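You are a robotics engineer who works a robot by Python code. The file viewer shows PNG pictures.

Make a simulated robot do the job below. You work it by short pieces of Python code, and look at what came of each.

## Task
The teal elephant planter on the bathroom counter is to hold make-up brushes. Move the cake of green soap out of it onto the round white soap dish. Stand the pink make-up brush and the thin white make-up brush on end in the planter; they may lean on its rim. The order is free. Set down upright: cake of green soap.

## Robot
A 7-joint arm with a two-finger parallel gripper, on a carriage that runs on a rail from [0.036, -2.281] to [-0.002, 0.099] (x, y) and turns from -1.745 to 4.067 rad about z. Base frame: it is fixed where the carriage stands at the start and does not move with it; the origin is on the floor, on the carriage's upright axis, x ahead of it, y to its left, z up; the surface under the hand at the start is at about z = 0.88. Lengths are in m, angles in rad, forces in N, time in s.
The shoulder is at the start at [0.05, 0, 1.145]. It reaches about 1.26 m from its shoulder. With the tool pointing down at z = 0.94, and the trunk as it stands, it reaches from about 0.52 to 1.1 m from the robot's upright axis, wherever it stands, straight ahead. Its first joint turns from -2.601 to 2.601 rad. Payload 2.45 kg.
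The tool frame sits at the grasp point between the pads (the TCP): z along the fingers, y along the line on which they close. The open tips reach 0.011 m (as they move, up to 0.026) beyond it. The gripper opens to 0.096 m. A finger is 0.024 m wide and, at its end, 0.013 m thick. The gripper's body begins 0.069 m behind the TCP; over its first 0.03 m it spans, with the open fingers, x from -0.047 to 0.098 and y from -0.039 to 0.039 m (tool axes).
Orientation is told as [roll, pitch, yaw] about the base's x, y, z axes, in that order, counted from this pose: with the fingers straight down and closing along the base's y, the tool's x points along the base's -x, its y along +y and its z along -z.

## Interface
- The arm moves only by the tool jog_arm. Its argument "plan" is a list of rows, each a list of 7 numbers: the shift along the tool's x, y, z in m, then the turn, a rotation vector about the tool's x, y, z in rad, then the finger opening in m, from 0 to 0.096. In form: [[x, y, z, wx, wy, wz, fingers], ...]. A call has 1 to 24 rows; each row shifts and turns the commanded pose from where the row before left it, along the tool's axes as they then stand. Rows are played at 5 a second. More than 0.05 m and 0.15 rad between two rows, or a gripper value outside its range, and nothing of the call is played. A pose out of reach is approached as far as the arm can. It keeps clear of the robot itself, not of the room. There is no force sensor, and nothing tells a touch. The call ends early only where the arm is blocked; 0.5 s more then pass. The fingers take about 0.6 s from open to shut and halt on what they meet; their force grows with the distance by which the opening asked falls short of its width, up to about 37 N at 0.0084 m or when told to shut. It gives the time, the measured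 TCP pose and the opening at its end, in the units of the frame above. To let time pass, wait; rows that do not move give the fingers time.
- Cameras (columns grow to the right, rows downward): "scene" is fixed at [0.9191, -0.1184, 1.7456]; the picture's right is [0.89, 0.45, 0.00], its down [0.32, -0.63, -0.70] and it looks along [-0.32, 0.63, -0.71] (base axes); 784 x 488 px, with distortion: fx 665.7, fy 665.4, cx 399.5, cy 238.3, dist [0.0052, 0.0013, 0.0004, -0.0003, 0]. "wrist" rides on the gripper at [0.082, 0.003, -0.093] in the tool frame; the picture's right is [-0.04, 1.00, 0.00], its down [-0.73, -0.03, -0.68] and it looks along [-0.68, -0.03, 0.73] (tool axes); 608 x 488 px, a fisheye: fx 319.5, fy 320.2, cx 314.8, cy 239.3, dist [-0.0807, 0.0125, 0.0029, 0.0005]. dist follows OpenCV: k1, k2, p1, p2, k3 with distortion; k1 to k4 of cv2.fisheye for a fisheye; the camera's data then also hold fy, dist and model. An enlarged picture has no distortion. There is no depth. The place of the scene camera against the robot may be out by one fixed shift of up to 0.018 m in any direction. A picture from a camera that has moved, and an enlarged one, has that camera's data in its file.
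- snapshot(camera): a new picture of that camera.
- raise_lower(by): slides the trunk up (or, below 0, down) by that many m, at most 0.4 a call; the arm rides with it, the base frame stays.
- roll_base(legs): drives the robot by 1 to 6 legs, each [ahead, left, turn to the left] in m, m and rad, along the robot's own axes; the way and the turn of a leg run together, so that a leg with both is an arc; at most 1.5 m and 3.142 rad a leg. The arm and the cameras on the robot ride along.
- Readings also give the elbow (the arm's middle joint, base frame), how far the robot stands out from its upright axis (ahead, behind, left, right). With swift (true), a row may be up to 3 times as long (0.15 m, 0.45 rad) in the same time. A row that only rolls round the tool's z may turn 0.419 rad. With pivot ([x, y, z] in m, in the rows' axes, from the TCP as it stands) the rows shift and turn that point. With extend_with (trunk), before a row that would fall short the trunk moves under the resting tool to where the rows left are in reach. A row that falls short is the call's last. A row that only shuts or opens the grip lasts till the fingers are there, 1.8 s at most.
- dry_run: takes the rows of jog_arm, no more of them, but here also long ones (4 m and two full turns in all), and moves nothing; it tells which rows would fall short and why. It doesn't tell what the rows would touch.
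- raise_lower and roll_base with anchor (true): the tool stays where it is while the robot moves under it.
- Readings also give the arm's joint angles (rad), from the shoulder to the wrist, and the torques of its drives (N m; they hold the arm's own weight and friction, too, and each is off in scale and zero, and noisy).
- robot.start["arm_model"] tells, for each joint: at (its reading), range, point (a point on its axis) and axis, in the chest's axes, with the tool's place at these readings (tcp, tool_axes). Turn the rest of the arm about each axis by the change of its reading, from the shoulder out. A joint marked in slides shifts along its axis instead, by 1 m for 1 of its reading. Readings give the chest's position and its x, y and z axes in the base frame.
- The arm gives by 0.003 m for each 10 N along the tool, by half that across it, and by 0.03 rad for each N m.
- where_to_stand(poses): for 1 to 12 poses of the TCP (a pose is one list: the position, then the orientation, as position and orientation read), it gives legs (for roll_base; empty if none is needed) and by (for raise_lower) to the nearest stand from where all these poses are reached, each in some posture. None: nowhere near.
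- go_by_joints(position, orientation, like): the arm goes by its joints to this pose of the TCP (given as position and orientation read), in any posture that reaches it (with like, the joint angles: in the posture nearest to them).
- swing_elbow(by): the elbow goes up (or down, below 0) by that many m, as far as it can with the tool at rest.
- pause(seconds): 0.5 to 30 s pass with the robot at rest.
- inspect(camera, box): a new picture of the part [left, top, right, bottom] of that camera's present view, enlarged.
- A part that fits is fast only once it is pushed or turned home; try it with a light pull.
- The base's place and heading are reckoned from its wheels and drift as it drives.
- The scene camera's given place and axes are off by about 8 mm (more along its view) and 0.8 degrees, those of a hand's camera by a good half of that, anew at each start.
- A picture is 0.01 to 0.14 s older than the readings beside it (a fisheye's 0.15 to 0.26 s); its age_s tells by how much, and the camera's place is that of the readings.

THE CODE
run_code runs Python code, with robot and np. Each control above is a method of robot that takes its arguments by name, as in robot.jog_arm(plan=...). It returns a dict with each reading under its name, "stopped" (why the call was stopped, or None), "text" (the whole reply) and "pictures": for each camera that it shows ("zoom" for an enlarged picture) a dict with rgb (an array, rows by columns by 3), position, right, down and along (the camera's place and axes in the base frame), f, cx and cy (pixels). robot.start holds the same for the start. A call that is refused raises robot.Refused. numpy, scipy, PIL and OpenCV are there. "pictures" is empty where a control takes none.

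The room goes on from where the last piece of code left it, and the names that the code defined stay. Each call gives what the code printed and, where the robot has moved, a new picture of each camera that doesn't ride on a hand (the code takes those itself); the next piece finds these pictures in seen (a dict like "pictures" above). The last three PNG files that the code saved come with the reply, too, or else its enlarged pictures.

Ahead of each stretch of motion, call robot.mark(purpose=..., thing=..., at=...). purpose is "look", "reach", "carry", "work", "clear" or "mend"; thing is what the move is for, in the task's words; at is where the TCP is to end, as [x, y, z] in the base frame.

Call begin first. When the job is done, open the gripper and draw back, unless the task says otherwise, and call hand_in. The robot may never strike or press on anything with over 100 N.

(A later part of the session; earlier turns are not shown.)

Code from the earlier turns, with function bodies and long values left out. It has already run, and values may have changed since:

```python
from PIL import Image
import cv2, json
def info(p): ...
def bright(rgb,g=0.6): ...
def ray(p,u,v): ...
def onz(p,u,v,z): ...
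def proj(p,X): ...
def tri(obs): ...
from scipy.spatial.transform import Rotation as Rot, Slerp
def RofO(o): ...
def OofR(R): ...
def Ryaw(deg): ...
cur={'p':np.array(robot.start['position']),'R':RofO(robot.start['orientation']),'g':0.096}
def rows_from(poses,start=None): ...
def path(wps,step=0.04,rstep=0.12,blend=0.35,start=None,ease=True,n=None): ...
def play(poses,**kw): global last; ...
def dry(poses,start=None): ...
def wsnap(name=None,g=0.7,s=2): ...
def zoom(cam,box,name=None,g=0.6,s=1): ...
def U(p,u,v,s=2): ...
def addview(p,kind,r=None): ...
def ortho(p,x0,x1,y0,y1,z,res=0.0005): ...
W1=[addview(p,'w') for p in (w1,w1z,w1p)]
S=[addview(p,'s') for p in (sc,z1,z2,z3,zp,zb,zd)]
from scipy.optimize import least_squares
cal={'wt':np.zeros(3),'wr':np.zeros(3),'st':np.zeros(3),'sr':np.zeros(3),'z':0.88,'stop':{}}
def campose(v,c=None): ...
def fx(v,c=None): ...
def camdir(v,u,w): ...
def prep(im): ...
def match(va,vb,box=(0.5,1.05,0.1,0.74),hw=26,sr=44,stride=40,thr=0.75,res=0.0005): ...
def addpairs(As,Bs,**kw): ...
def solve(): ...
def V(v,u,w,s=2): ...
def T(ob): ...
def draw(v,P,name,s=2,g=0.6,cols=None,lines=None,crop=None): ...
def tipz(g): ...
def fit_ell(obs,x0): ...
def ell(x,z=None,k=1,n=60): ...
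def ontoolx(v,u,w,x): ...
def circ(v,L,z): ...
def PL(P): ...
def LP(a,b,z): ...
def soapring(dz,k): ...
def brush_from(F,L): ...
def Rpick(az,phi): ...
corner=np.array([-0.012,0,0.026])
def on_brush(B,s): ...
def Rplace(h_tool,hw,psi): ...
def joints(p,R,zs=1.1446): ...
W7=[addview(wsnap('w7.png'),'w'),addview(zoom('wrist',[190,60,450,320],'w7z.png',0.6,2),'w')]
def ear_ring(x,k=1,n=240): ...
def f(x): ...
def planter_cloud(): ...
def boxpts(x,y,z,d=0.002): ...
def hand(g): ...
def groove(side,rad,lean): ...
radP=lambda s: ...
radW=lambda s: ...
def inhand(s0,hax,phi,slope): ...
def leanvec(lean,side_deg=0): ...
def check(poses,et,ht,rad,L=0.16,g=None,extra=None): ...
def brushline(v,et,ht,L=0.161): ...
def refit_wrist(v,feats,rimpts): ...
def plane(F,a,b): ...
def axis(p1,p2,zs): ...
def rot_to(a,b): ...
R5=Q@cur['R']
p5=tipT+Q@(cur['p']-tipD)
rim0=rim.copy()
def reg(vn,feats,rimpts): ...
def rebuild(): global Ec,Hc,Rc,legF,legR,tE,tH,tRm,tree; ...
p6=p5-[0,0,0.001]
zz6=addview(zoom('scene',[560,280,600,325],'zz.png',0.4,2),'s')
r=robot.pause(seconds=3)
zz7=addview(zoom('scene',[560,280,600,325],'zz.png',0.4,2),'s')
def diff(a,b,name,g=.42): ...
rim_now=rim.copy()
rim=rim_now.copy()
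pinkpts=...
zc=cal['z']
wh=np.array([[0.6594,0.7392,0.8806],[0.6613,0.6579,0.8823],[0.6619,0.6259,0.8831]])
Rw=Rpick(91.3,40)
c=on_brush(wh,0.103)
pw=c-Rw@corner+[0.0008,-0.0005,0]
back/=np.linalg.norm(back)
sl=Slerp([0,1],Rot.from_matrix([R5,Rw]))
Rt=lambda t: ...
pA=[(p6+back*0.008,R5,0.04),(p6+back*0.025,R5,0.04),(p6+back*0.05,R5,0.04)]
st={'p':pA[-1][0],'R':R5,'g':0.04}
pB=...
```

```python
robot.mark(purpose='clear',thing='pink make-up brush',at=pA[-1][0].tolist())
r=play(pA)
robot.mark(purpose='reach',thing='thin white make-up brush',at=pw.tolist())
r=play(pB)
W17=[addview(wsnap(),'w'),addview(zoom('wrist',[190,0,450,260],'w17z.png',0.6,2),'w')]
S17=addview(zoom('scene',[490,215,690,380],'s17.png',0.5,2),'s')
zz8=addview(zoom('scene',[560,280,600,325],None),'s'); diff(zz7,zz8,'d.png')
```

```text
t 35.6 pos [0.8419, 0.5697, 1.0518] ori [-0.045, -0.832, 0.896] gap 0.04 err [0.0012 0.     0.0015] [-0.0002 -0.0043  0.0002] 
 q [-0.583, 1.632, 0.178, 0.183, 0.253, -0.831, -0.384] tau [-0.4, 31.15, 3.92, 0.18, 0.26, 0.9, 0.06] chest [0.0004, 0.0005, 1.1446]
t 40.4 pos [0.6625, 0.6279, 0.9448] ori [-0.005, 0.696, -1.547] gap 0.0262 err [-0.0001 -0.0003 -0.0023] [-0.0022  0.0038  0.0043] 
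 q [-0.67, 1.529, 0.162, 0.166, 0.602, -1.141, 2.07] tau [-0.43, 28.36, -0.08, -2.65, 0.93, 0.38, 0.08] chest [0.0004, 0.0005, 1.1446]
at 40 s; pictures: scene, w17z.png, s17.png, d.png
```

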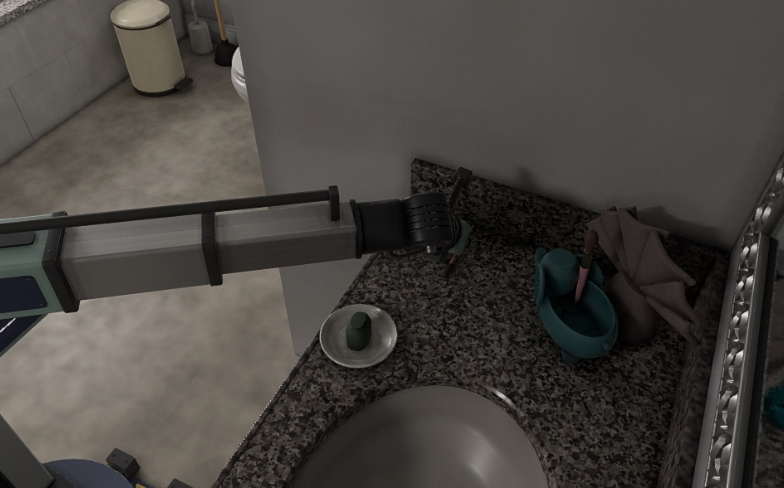

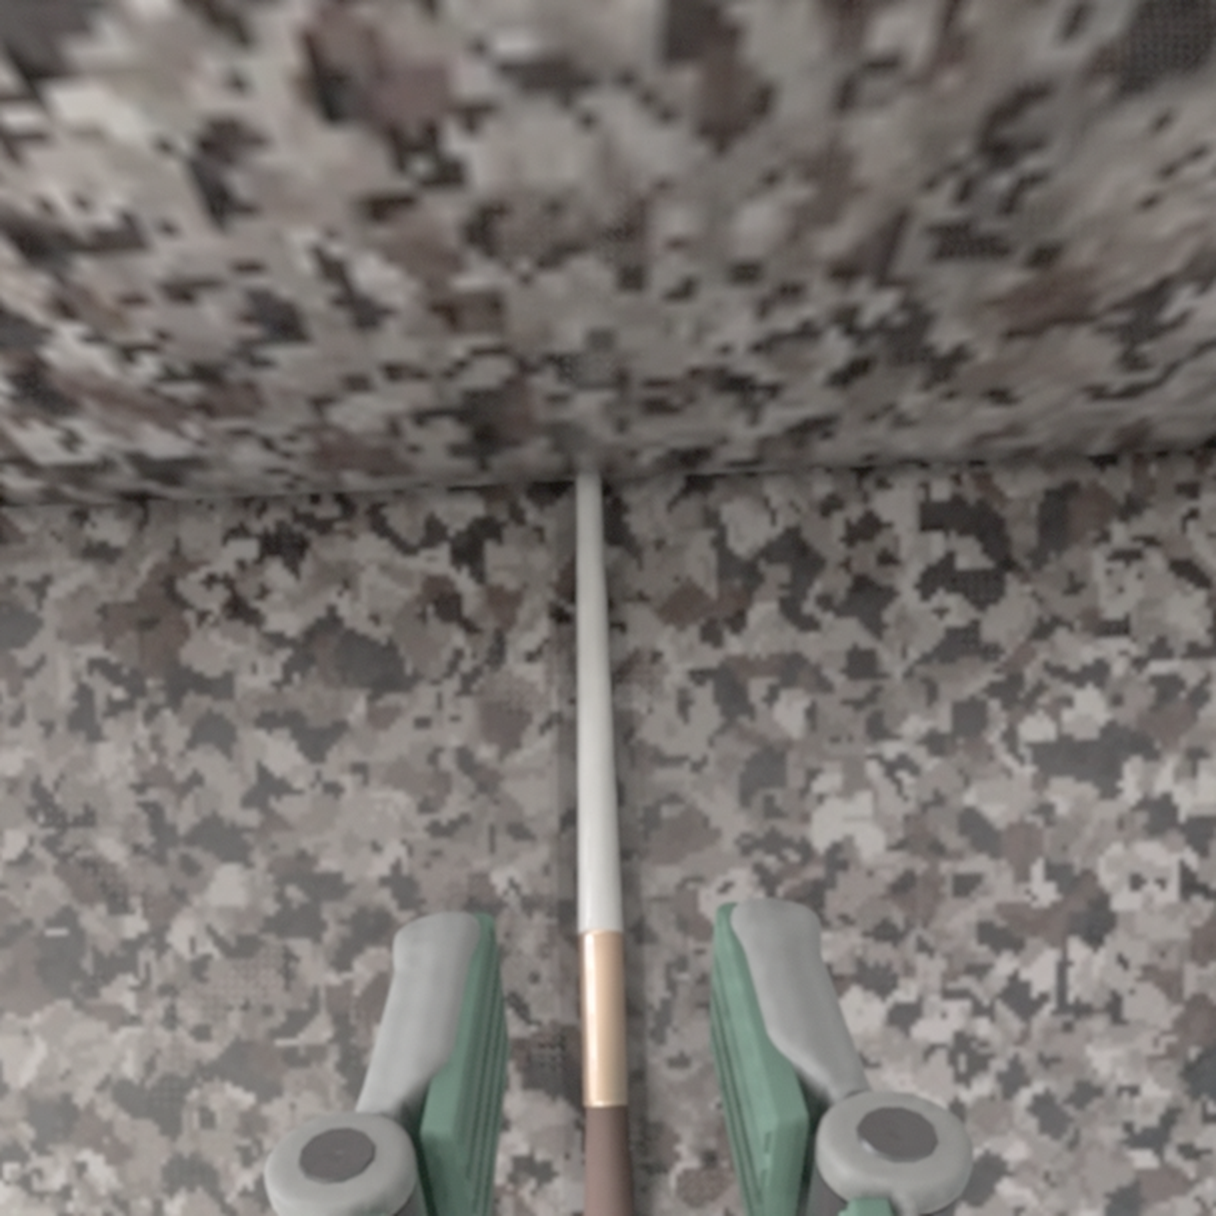

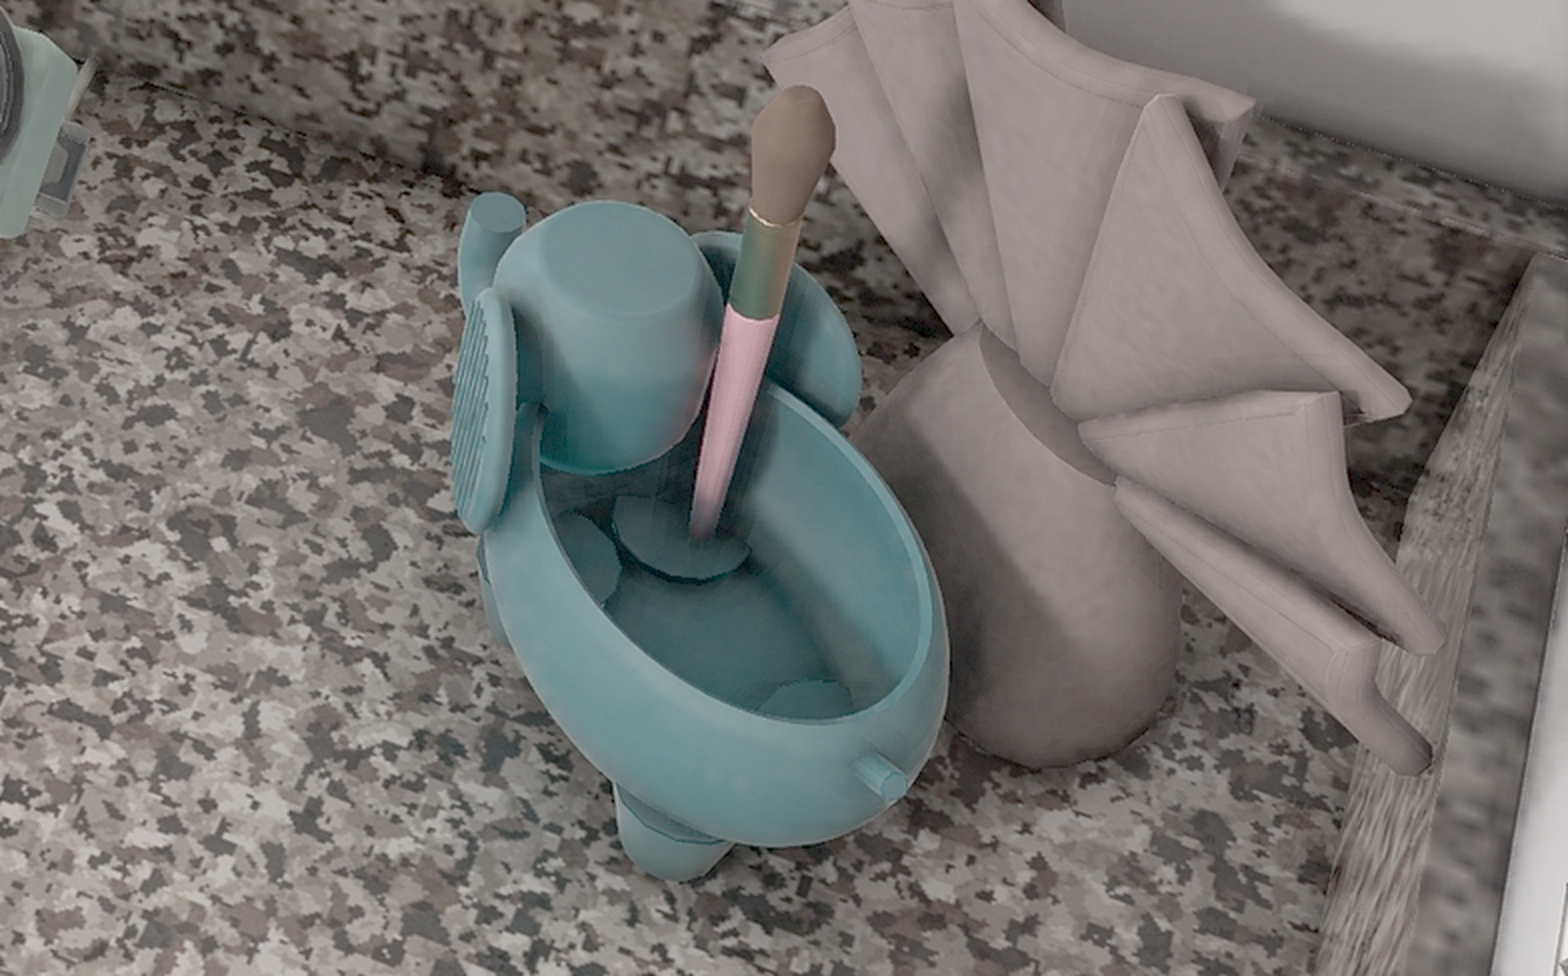

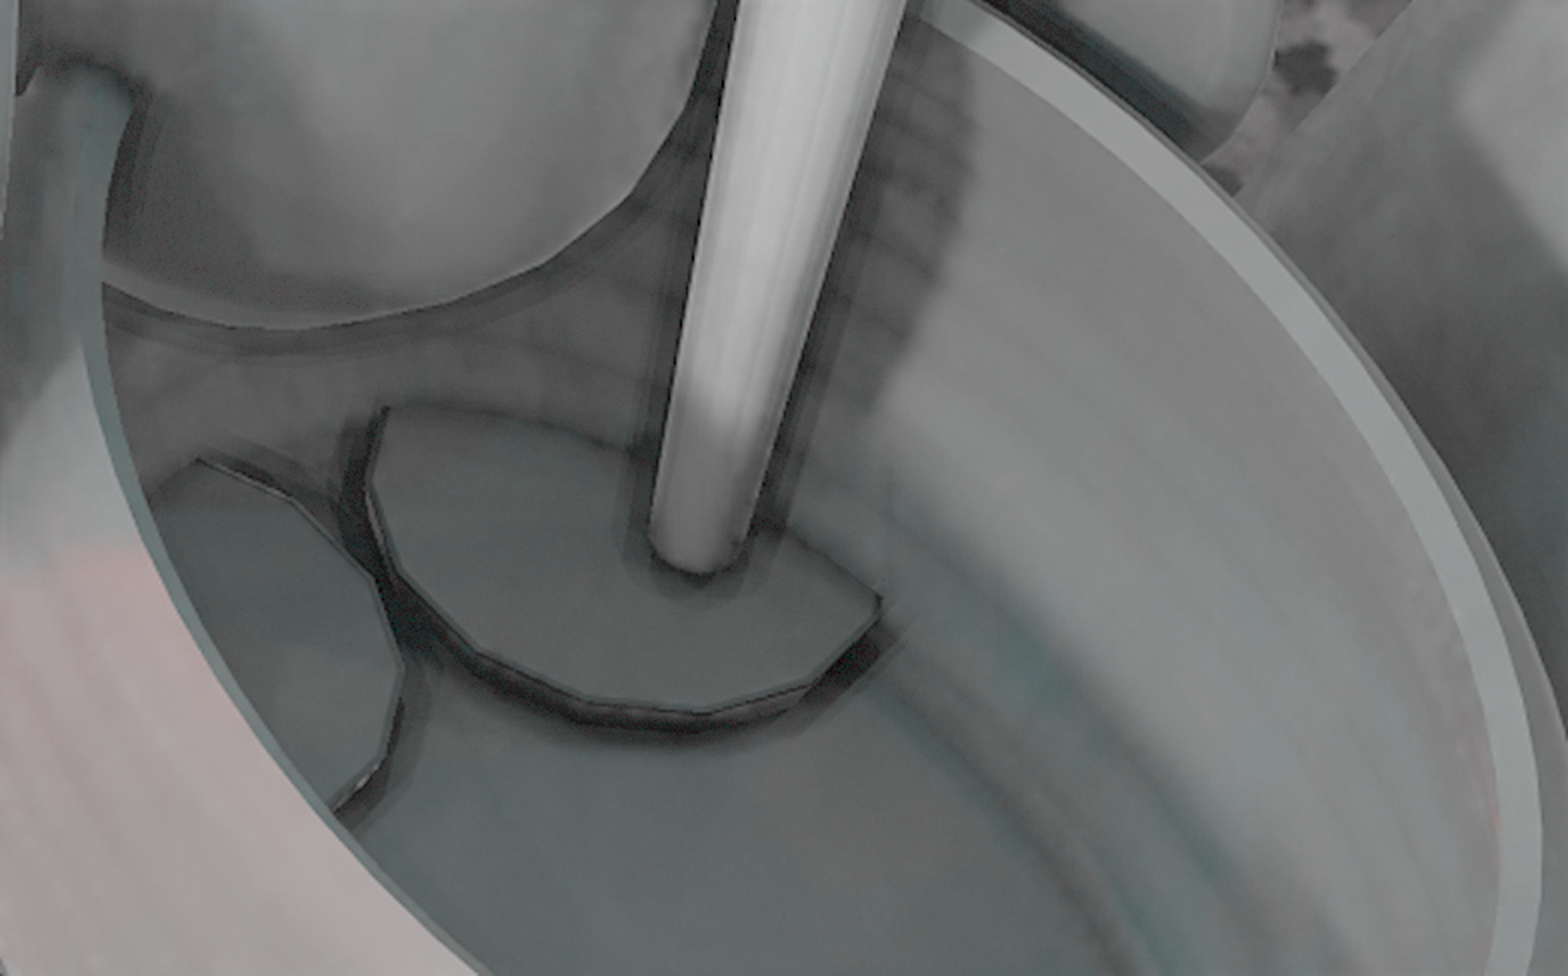

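```python
def local_fit(v,refs,box=(0.5,0.85,0.45,0.72)):
    ms=[m for m in (match(v,b,box=box,sr=24,stride=24) for b in refs) if m is not None]
    o0,C0=campose(v); D=np.vstack([m[2] for m in ms]); P=[]
    for m in ms:
        ob,Cb=campose(m[1]); B=m[3]@Cb.T; P.append(ob+B*((cal['z']-ob[2])/B[:,2:]))
    P=np.vstack(P)
    def f(x):
        A=D@(Rot.from_rotvec(x[3:]).as_matrix()@C0).T; o=o0+x[:3]; return np.r_[((o+A*((cal['z']-o[2])/A[:,2:])-P)[:,:2]/0.0003/np.sqrt(len(P)/20)).ravel(),x[3:]/0.002]
    s=least_squares(f,np.zeros(6),loss='soft_l1',x_scale=.001); print(len(P),'corr',s.x)
    F=fx(v); C=Rot.from_rotvec(s.x[3:]).as_matrix()@C0; F.update(position=o0+s.x[:3],right=C[:,0],down=C[:,1],along=C[:,2]); return F
camt=np.array([0.0816,0.0029,-0.0942])+cal['wt']
for v in (W7[1],W17[1]):
    F17=local_fit(v,[S[5],S[9],S[1]]); tcp=F17['position']-v['tR']@camt; print('tcp by picture',tcp,'read',v['tp'])
print('cmd',cur['p'])
_=brush_from(F17,[('end',(577,474),(602,474),.002),('fer1',(580,932),(623,931),.0037),('fer2',(585,1106),(628,1106),.0043)])
```

```text
139 corr [-0.0012 -0.0006 -0.0012  0.0006 -0.0011  0.0006]
tcp by picture [0.6087 0.5364 0.9089] read [0.61   0.537  0.9084]
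193 corr [-0.0016  0.0003 -0.0005 -0.0001 -0.0031 -0.0003]
tcp by picture [0.6615 0.6279 0.9454] read [0.6625 0.6279 0.9448]
cmd [0.6626 0.6282 0.9471]
end [0.6599 0.7383 0.8807] diam 0.0045 s 0.0
fer1 [0.6613 0.6565 0.8824] diam 0.0079 s 0.0819
fer2 [0.6619 0.6244 0.883 ] diam 0.008 s 0.114
azimuth 91.00552888432115
at 40 s; pictures: none, as the robot has not moved
```

```python
pw2=pw+[-0.0006,0,0.0002]
robot.mark(purpose='reach',thing='thin white make-up brush',at=pw2.tolist())
r=play([(pw2+[0,0,dz],Rw,g) for dz,g in ((0.028,0.026),(0.013,0.022),(0.004,0.022),(0,0.022))]+[(pw2,Rw,0.001)])
W18=[addview(wsnap('w18.png'),'w'),addview(zoom('wrist',[270,150,390,310],'w18zz.png',0.6,2),'w'),addview(zoom('wrist',[190,0,450,260]),'w')]
```

```text
t 42.3 pos [0.6635, 0.6273, 0.9063] ori [0.0, 0.7, -1.548] gap 0.0088 err [ 0.0015 -0.0009 -0.001 ] [0.0019 0.     0.0001] 
 q [-0.67, 1.478, 0.162, 0.166, 0.618, -1.098, 2.035] tau [-0.04, 24.83, -2.01, -2.17, 0.5, 0.07, 0.16] chest [0.0002, 0.0002, 1.1446]
at 42 s; pictures: scene, w18.png, w18zz.png
```

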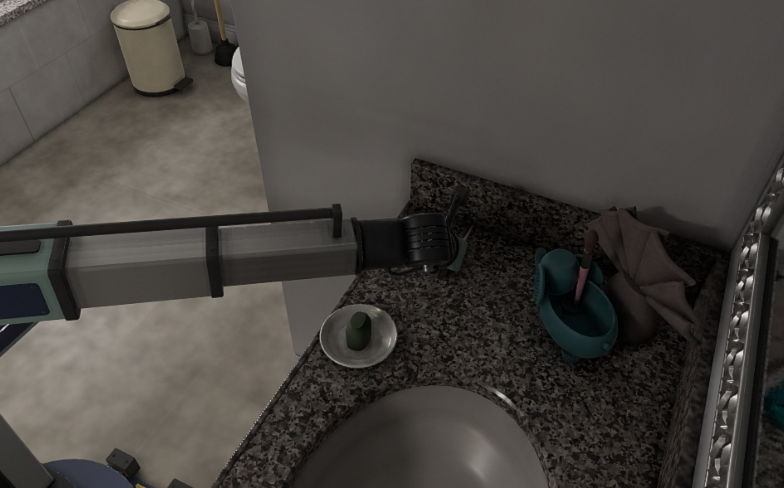

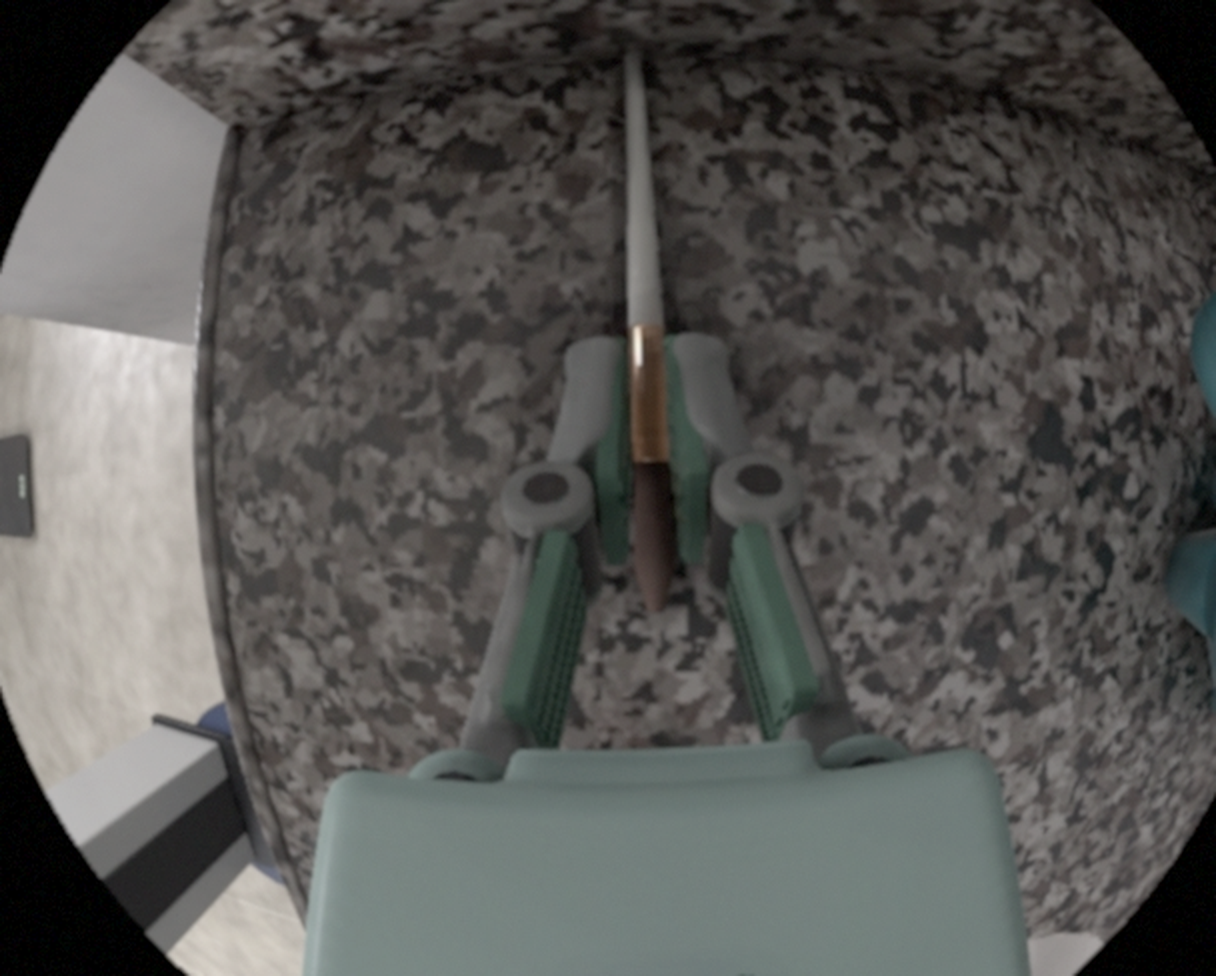

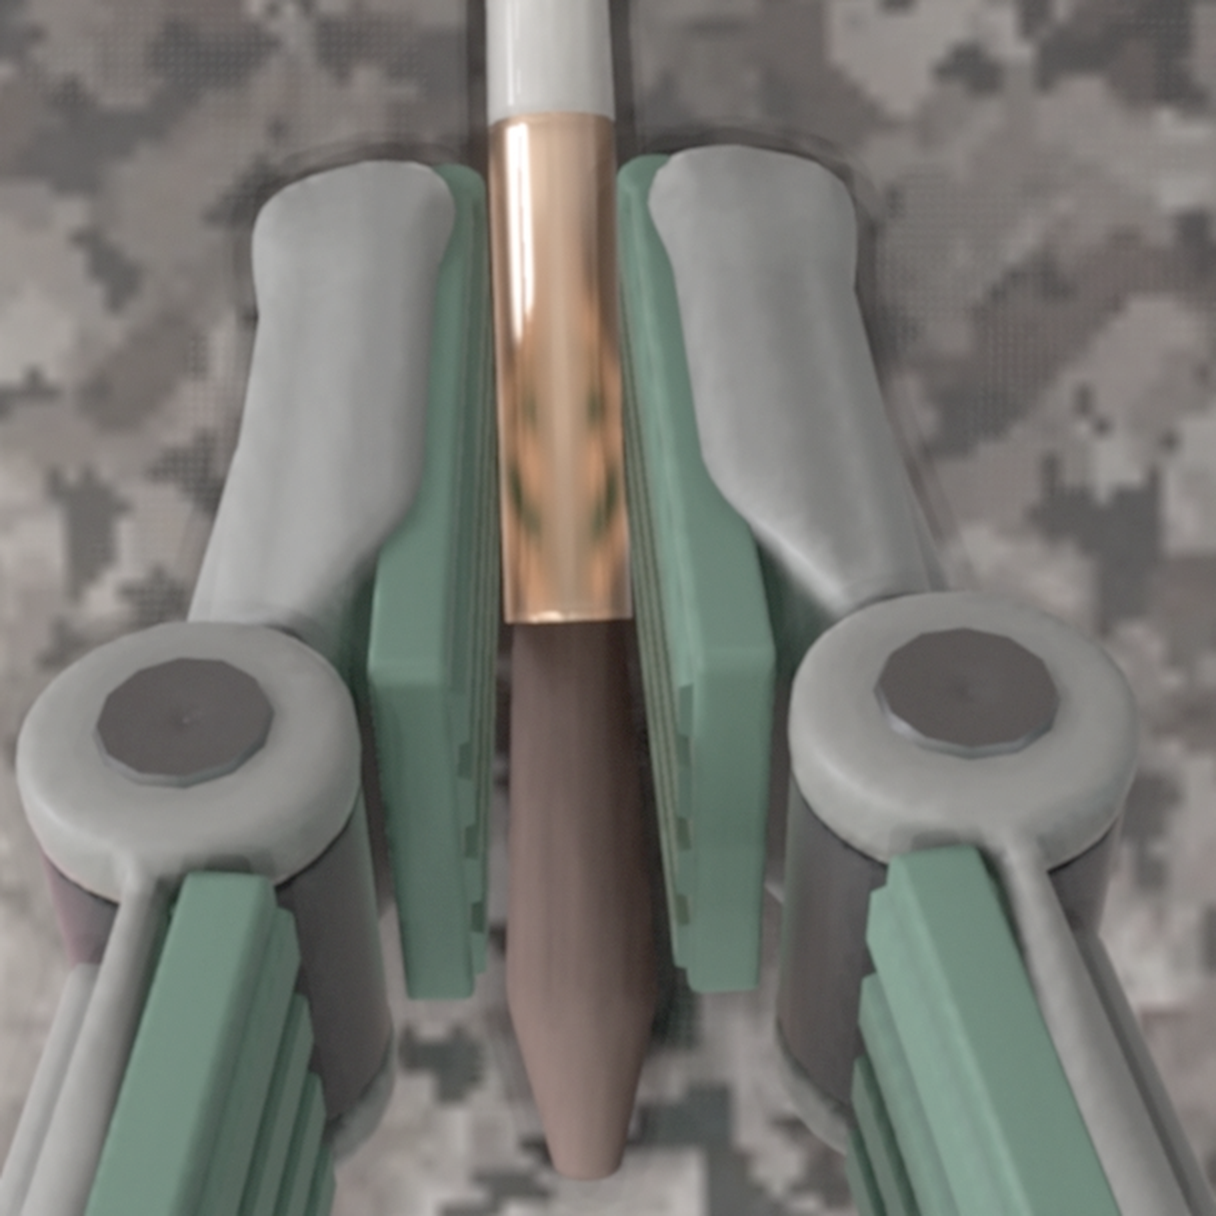

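```python
robot.mark(purpose='carry',thing='thin white make-up brush',at=[0.93,0.53,1.02])
r=play([(pw2+d,Rw,0.001) for d in ([0,-0.003,0.006],[0.001,-0.011,0.02],[0.002,-0.018,0.036])])
W19=[addview(wsnap('w19.png'),'w'),addview(zoom('wrist',[280,10,360,90],'w19z.png',0.6,2),'w'),addview(zoom('wrist',[270,150,390,310],'w19zz.png',0.6,2),'w')]
```

```text
t 43.6 pos [0.6634, 0.609, 0.9426] ori [-0.003, 0.697, -1.547] gap 0.0088 err [-0.0006 -0.0012 -0.0007] [-0.0012  0.0023  0.003 ] 
 q [-0.651, 1.524, 0.157, 0.161, 0.611, -1.148, 2.047] tau [-1.0, 28.72, -1.86, -1.85, 0.88, 0.35, 0.15] chest [0.0004, 0.0005, 1.1446]
at 44 s; pictures: scene, w19.png, w19z.png, w19zz.png
```

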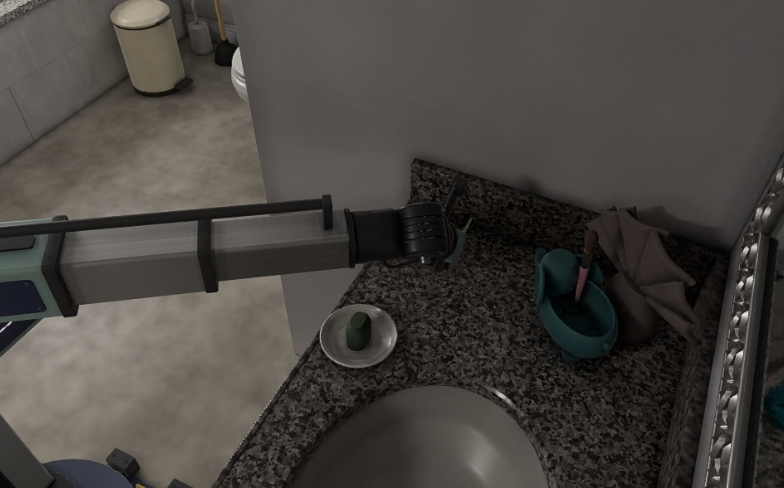

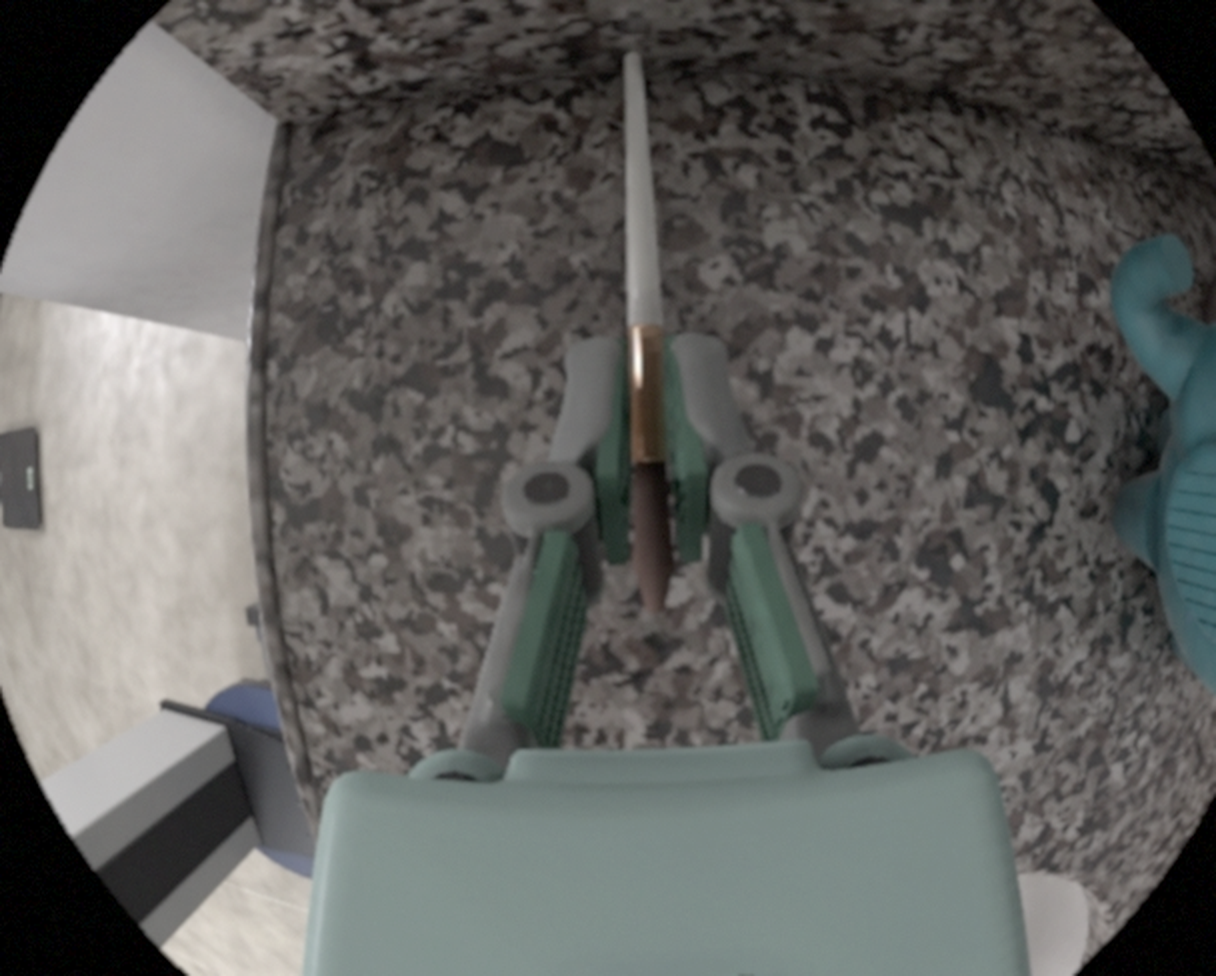

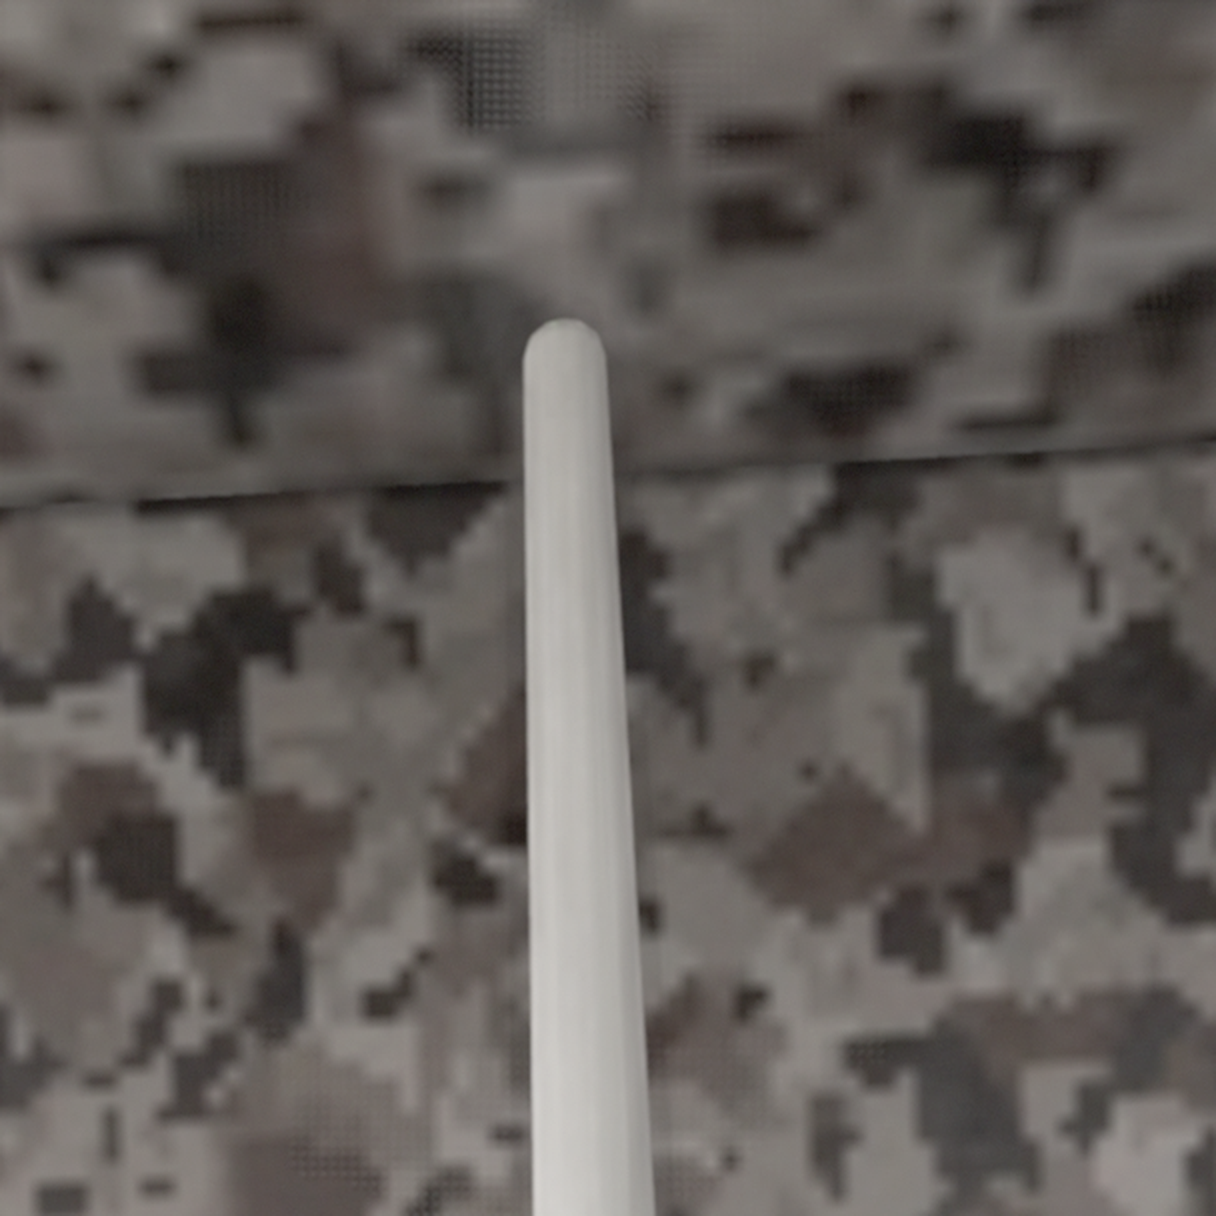

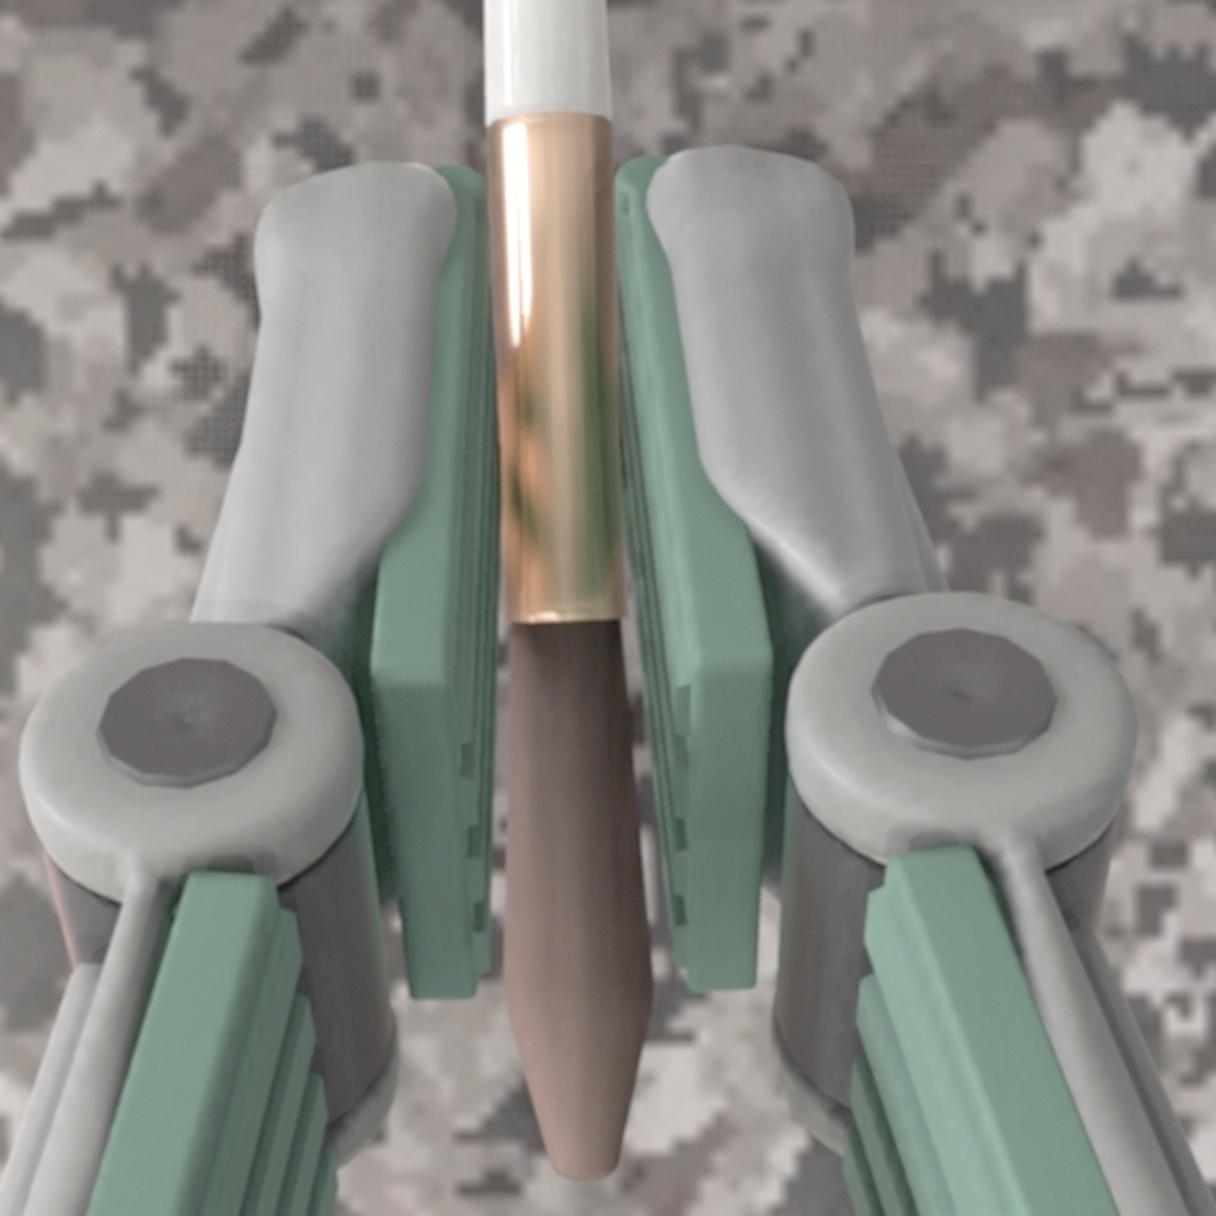

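```python
F18=local_fit(W18[2],[S[5],S[9],S[1]]); C18=np.array([F18['right'],F18['down'],F18['along']]).T; o18=F18['position']
def cam_pt(v,u,w,z):
    d=C18@camdir(v,(u+.5)/2-.5,(w+.5)/2-.5); return o18+d*(z-o18[2])/d[2]
Ew=cam_pt(W19[1],565,335,zc+0.002); F1w=cam_pt(W19[2],550,121,zc+0.0037); F2w=cam_pt(W19[2],565,622,zc+0.0044); Tw=cam_pt(W19[2],586,1175,zc+0.005)
print(Ew,F1w,F2w,Tw,np.linalg.norm(Ew-F1w),np.linalg.norm(Ew-F2w),np.linalg.norm(Ew-Tw))
Ec_,F1c,F2c=[C18.T@(X-o18) for X in (Ew,F1w,F2w)]      # in camera axes
Ct=Rot.from_rotvec(cal['wr']).as_matrix()@Rot.from_rotvec([-0.575,-0.598,1.5286]).as_matrix()
etw=camt+Ct@Ec_; htw=Ct@(Ec_-F2c); htw/=np.linalg.norm(htw); print(etw,htw)
baseW=LP(0.049,0,0.905); RW=Rplace(htw,leanvec(-3.0),46); pW=baseW-RW@etw; print(pW,joints(pW,RW))
sl=Slerp([0,1],Rot.from_matrix([Rw,RW])); Rt=lambda t: sl(t).as_matrix()
ppw=path([([0.675,0.575,1.01],Rt(0.12),0.001),([0.83,0.485,1.11],Rt(0.85),0.001),(pW+[0,0,0.095],RW,0.001),(pW+[0,0,0.03],RW,0.001)],step=0.035,rstep=0.14,blend=0.45)
check(ppw,etw,htw,radW,L=0.15,g=0.01,extra=pinkpts); dry(ppw)
```

```text
155 corr [-0.0016 -0.0005  0.0001 -0.     -0.0009 -0.    ]
[0.6594 0.7386 0.8807] [0.6615 0.6563 0.8824] [0.6622 0.6244 0.8831] [0.6632 0.5885 0.8837] 0.0823869924357173 0.11429857064152428 0.15017925982206784
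[0.0682 0.0007 0.0922] [0.7512 0.0024 0.6601]
[0.9199 0.5169 1.0169] (array([-0.4778,  1.5883,  0.8584,  0.3859, -0.8103, -0.4575]), array([0.8122, 0.3946, 1.1597]))
 0.5 p [0.6667 0.6018 0.9593] hand 0.1216 zmin 0.9307 ymax 0.637 end [0.6607 0.7126 0.9303] brush 0.1420 j [ 0.7743  0.5814 -1.1717  1.9984]
 1.5 p [0.6716 0.5865 0.988 ] hand 0.1213 zmin 0.9578 ymax 0.628 end [0.6584 0.6954 0.9545] brush 0.1366 j [ 0.7696  0.5365 -1.2165  1.8987]
 2.5 p [0.6788 0.5746 1.0088] hand 0.1183 zmin 0.9773 ymax 0.621 end [0.6592 0.6808 0.9701] brush 0.1315 j [ 0.769   0.4948 -1.2476  1.7914]
 3.5 p [0.6891 0.5668 1.0191] hand 0.1103 zmin 0.9866 ymax 0.616 end [0.6636 0.6696 0.9749] brush 0.1227 j [ 0.7723  0.4561 -1.2608  1.677 ]
 4.5 p [0.7002 0.5604 1.0263] hand 0.1016 zmin 0.9932 ymax 0.612 end [0.6699 0.659  0.9761] brush 0.1123 j [ 0.7763  0.419  -1.2649  1.5596]
 5.5 p [0.7114 0.5539 1.0335] hand 0.0939 zmin 1.0001 ymax 0.606 end [0.6772 0.6478 0.9772] brush 0.1032 j [ 0.7795  0.3838 -1.2639  1.4408]
 6.5 p [0.7225 0.5474 1.0406] hand 0.0877 zmin 1.0073 ymax 0.598 end [0.6854 0.6361 0.978 ] brush 0.0959 j [ 0.782   0.3509 -1.2581  1.3206]
 7.5 p [0.7336 0.541  1.0478] hand 0.0834 zmin 1.0150 ymax 0.589 end [0.6948 0.624  0.9789] brush 0.0900 j [ 0.784   0.3208 -1.2476  1.1987]
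 8.5 p [0.7448 0.5345 1.055 ] hand 0.0814 zmin 1.0230 ymax 0.578 end [0.7052 0.6115 0.9798] brush 0.0849 j [ 0.7853  0.2942 -1.2328  1.0751]
 9.5 p [0.7559 0.528  1.0622] hand 0.0819 zmin 1.0301 ymax 0.566 end [0.7168 0.5988 0.9809] brush 0.0800 j [ 0.7861  0.2715 -1.214   0.9495]
10.5 p [0.7671 0.5215 1.0694] hand 0.0844 zmin 1.0365 ymax 0.553 end [0.7295 0.5861 0.9823] brush 0.0749 j [ 0.7866  0.2534 -1.1916  0.8217]
11.5 p [0.7782 0.5151 1.0766] hand 0.0885 zmin 1.0431 ymax 0.545 end [0.7433 0.5733 0.9841] brush 0.0693 j [ 0.7868  0.2405 -1.1661  0.6913]
12.5 p [0.7893 0.5086 1.0838] hand 0.0939 zmin 1.0501 ymax 0.538 end [0.7582 0.5606 0.9864] brush 0.0632 j [ 0.7869  0.2334 -1.1382  0.5579]
13.5 p [0.8005 0.5021 1.091 ] hand 0.0985 zmin 1.0574 ymax 0.531 end [0.774  0.5482 0.9893] brush 0.0565 j [ 0.7869  0.2326 -1.1085  0.421 ]
14.5 p [0.8116 0.4957 1.0981] hand 0.1036 zmin 1.0651 ymax 0.525 end [0.7907 0.5362 0.9929] brush 0.0496 j [ 0.7872  0.2388 -1.0778  0.2801]
15.5 p [0.8244 0.4906 1.1048] hand 0.1067 zmin 1.0726 ymax 0.521 end [0.8098 0.5259 0.9967] brush 0.0436 j [ 0.7897  0.2521 -1.0459  0.1349]
16.5 p [0.8445 0.4919 1.1091] hand 0.1010 zmin 1.0780 ymax 0.523 end [0.837  0.5226 0.9989] brush 0.0387 j [ 0.8017  0.2719 -1.0096 -0.0137]
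17.5 p [0.8725 0.5001 1.1109] hand 0.0907 zmin 1.0813 ymax 0.532 end [0.8725 0.5267 0.9993] brush 0.0390 j [ 0.824   0.2983 -0.9698 -0.166 ]
18.5 p [0.9027 0.5108 1.1103] hand 0.0839 zmin 1.0811 ymax 0.543 end [0.9108 0.5341 0.9983] brush 0.0402 j [ 0.8498  0.332  -0.9296 -0.3235]
19.5 p [0.9186 0.5164 1.094 ] hand 0.0798 zmin 1.0640 ymax 0.549 end [0.9308 0.5383 0.9821] brush 0.0252 j [ 0.8619  0.3572 -0.8937 -0.414 ]
20.5 p [0.9199 0.5169 1.062 ] hand 0.0762 zmin 1.0320 ymax 0.549 end [0.9322 0.5388 0.9501] brush 0.0106 j [ 0.8604  0.3684 -0.859  -0.4315]
21.5 p [0.9199 0.5169 1.0469] hand 0.0616 zmin 1.0169 ymax 0.549 end [0.9322 0.5388 0.935 ] brush 0.0095 j [ 0.8595  0.374  -0.8427 -0.4399]
22 rows
every row is in reach
at 44 s; pictures: scene
```

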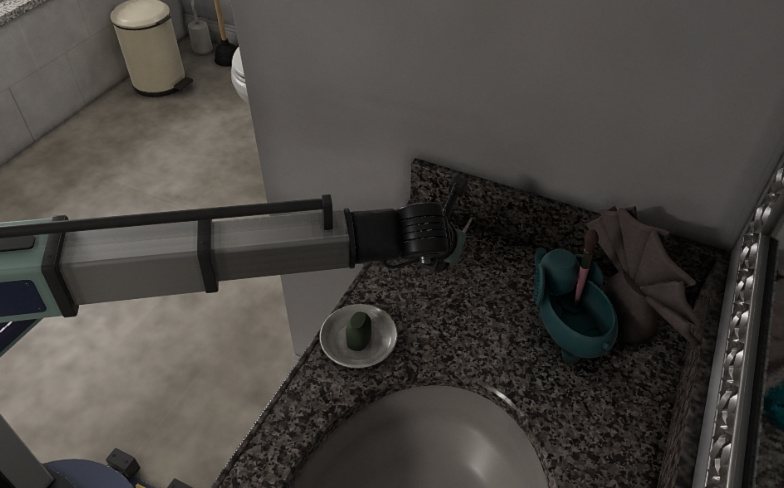

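```python
robot.mark(purpose='carry',thing='thin white make-up brush',at=pW.tolist())
ppw=path([([0.675,0.575,1.01],Rt(0.12),0.001),([0.83,0.485,1.11],Rt(0.85),0.001),(pW+[0,0,0.095],RW,0.001),(pW+[0,0,0.043],RW,0.001)],step=0.035,rstep=0.14,blend=0.45)
r=play(ppw)
W20=[addview(wsnap('w20.png'),'w'),addview(zoom('wrist',[210,0,450,215],None),'w')]
S20=addview(zoom('scene',[540,250,680,365],None),'s')
B=brushline(W20[0],etw,htw,0.15); tgt=np.array([baseW+[0.002*np.cos(a),0.002*np.sin(a),0] for a in np.linspace(0,6.3,20)])
draw(W20[1],[B[0]],'w20z.png',g=.55,lines=[ell(rim)]); draw(S20,[B[0],B[-1]],'s20.png',g=.5,lines=[ell(rim),tgt]);
```

```text
t 48.3 pos [0.9192, 0.517, 1.0602] ori [0.073, -0.851, 0.75] gap 0.0088 err [-0.0007  0.0001  0.0003] [ 0.0002 -0.0028 -0.0001] 
 q [-0.478, 1.637, 0.197, 0.202, 0.37, -0.853, -0.436] tau [-0.92, 31.84, 4.33, 0.81, 0.31, 0.91, 0.18] chest [0.0004, 0.0005, 1.1446]
at 48 s; pictures: scene, w20.png, w20z.png, s20.png
```

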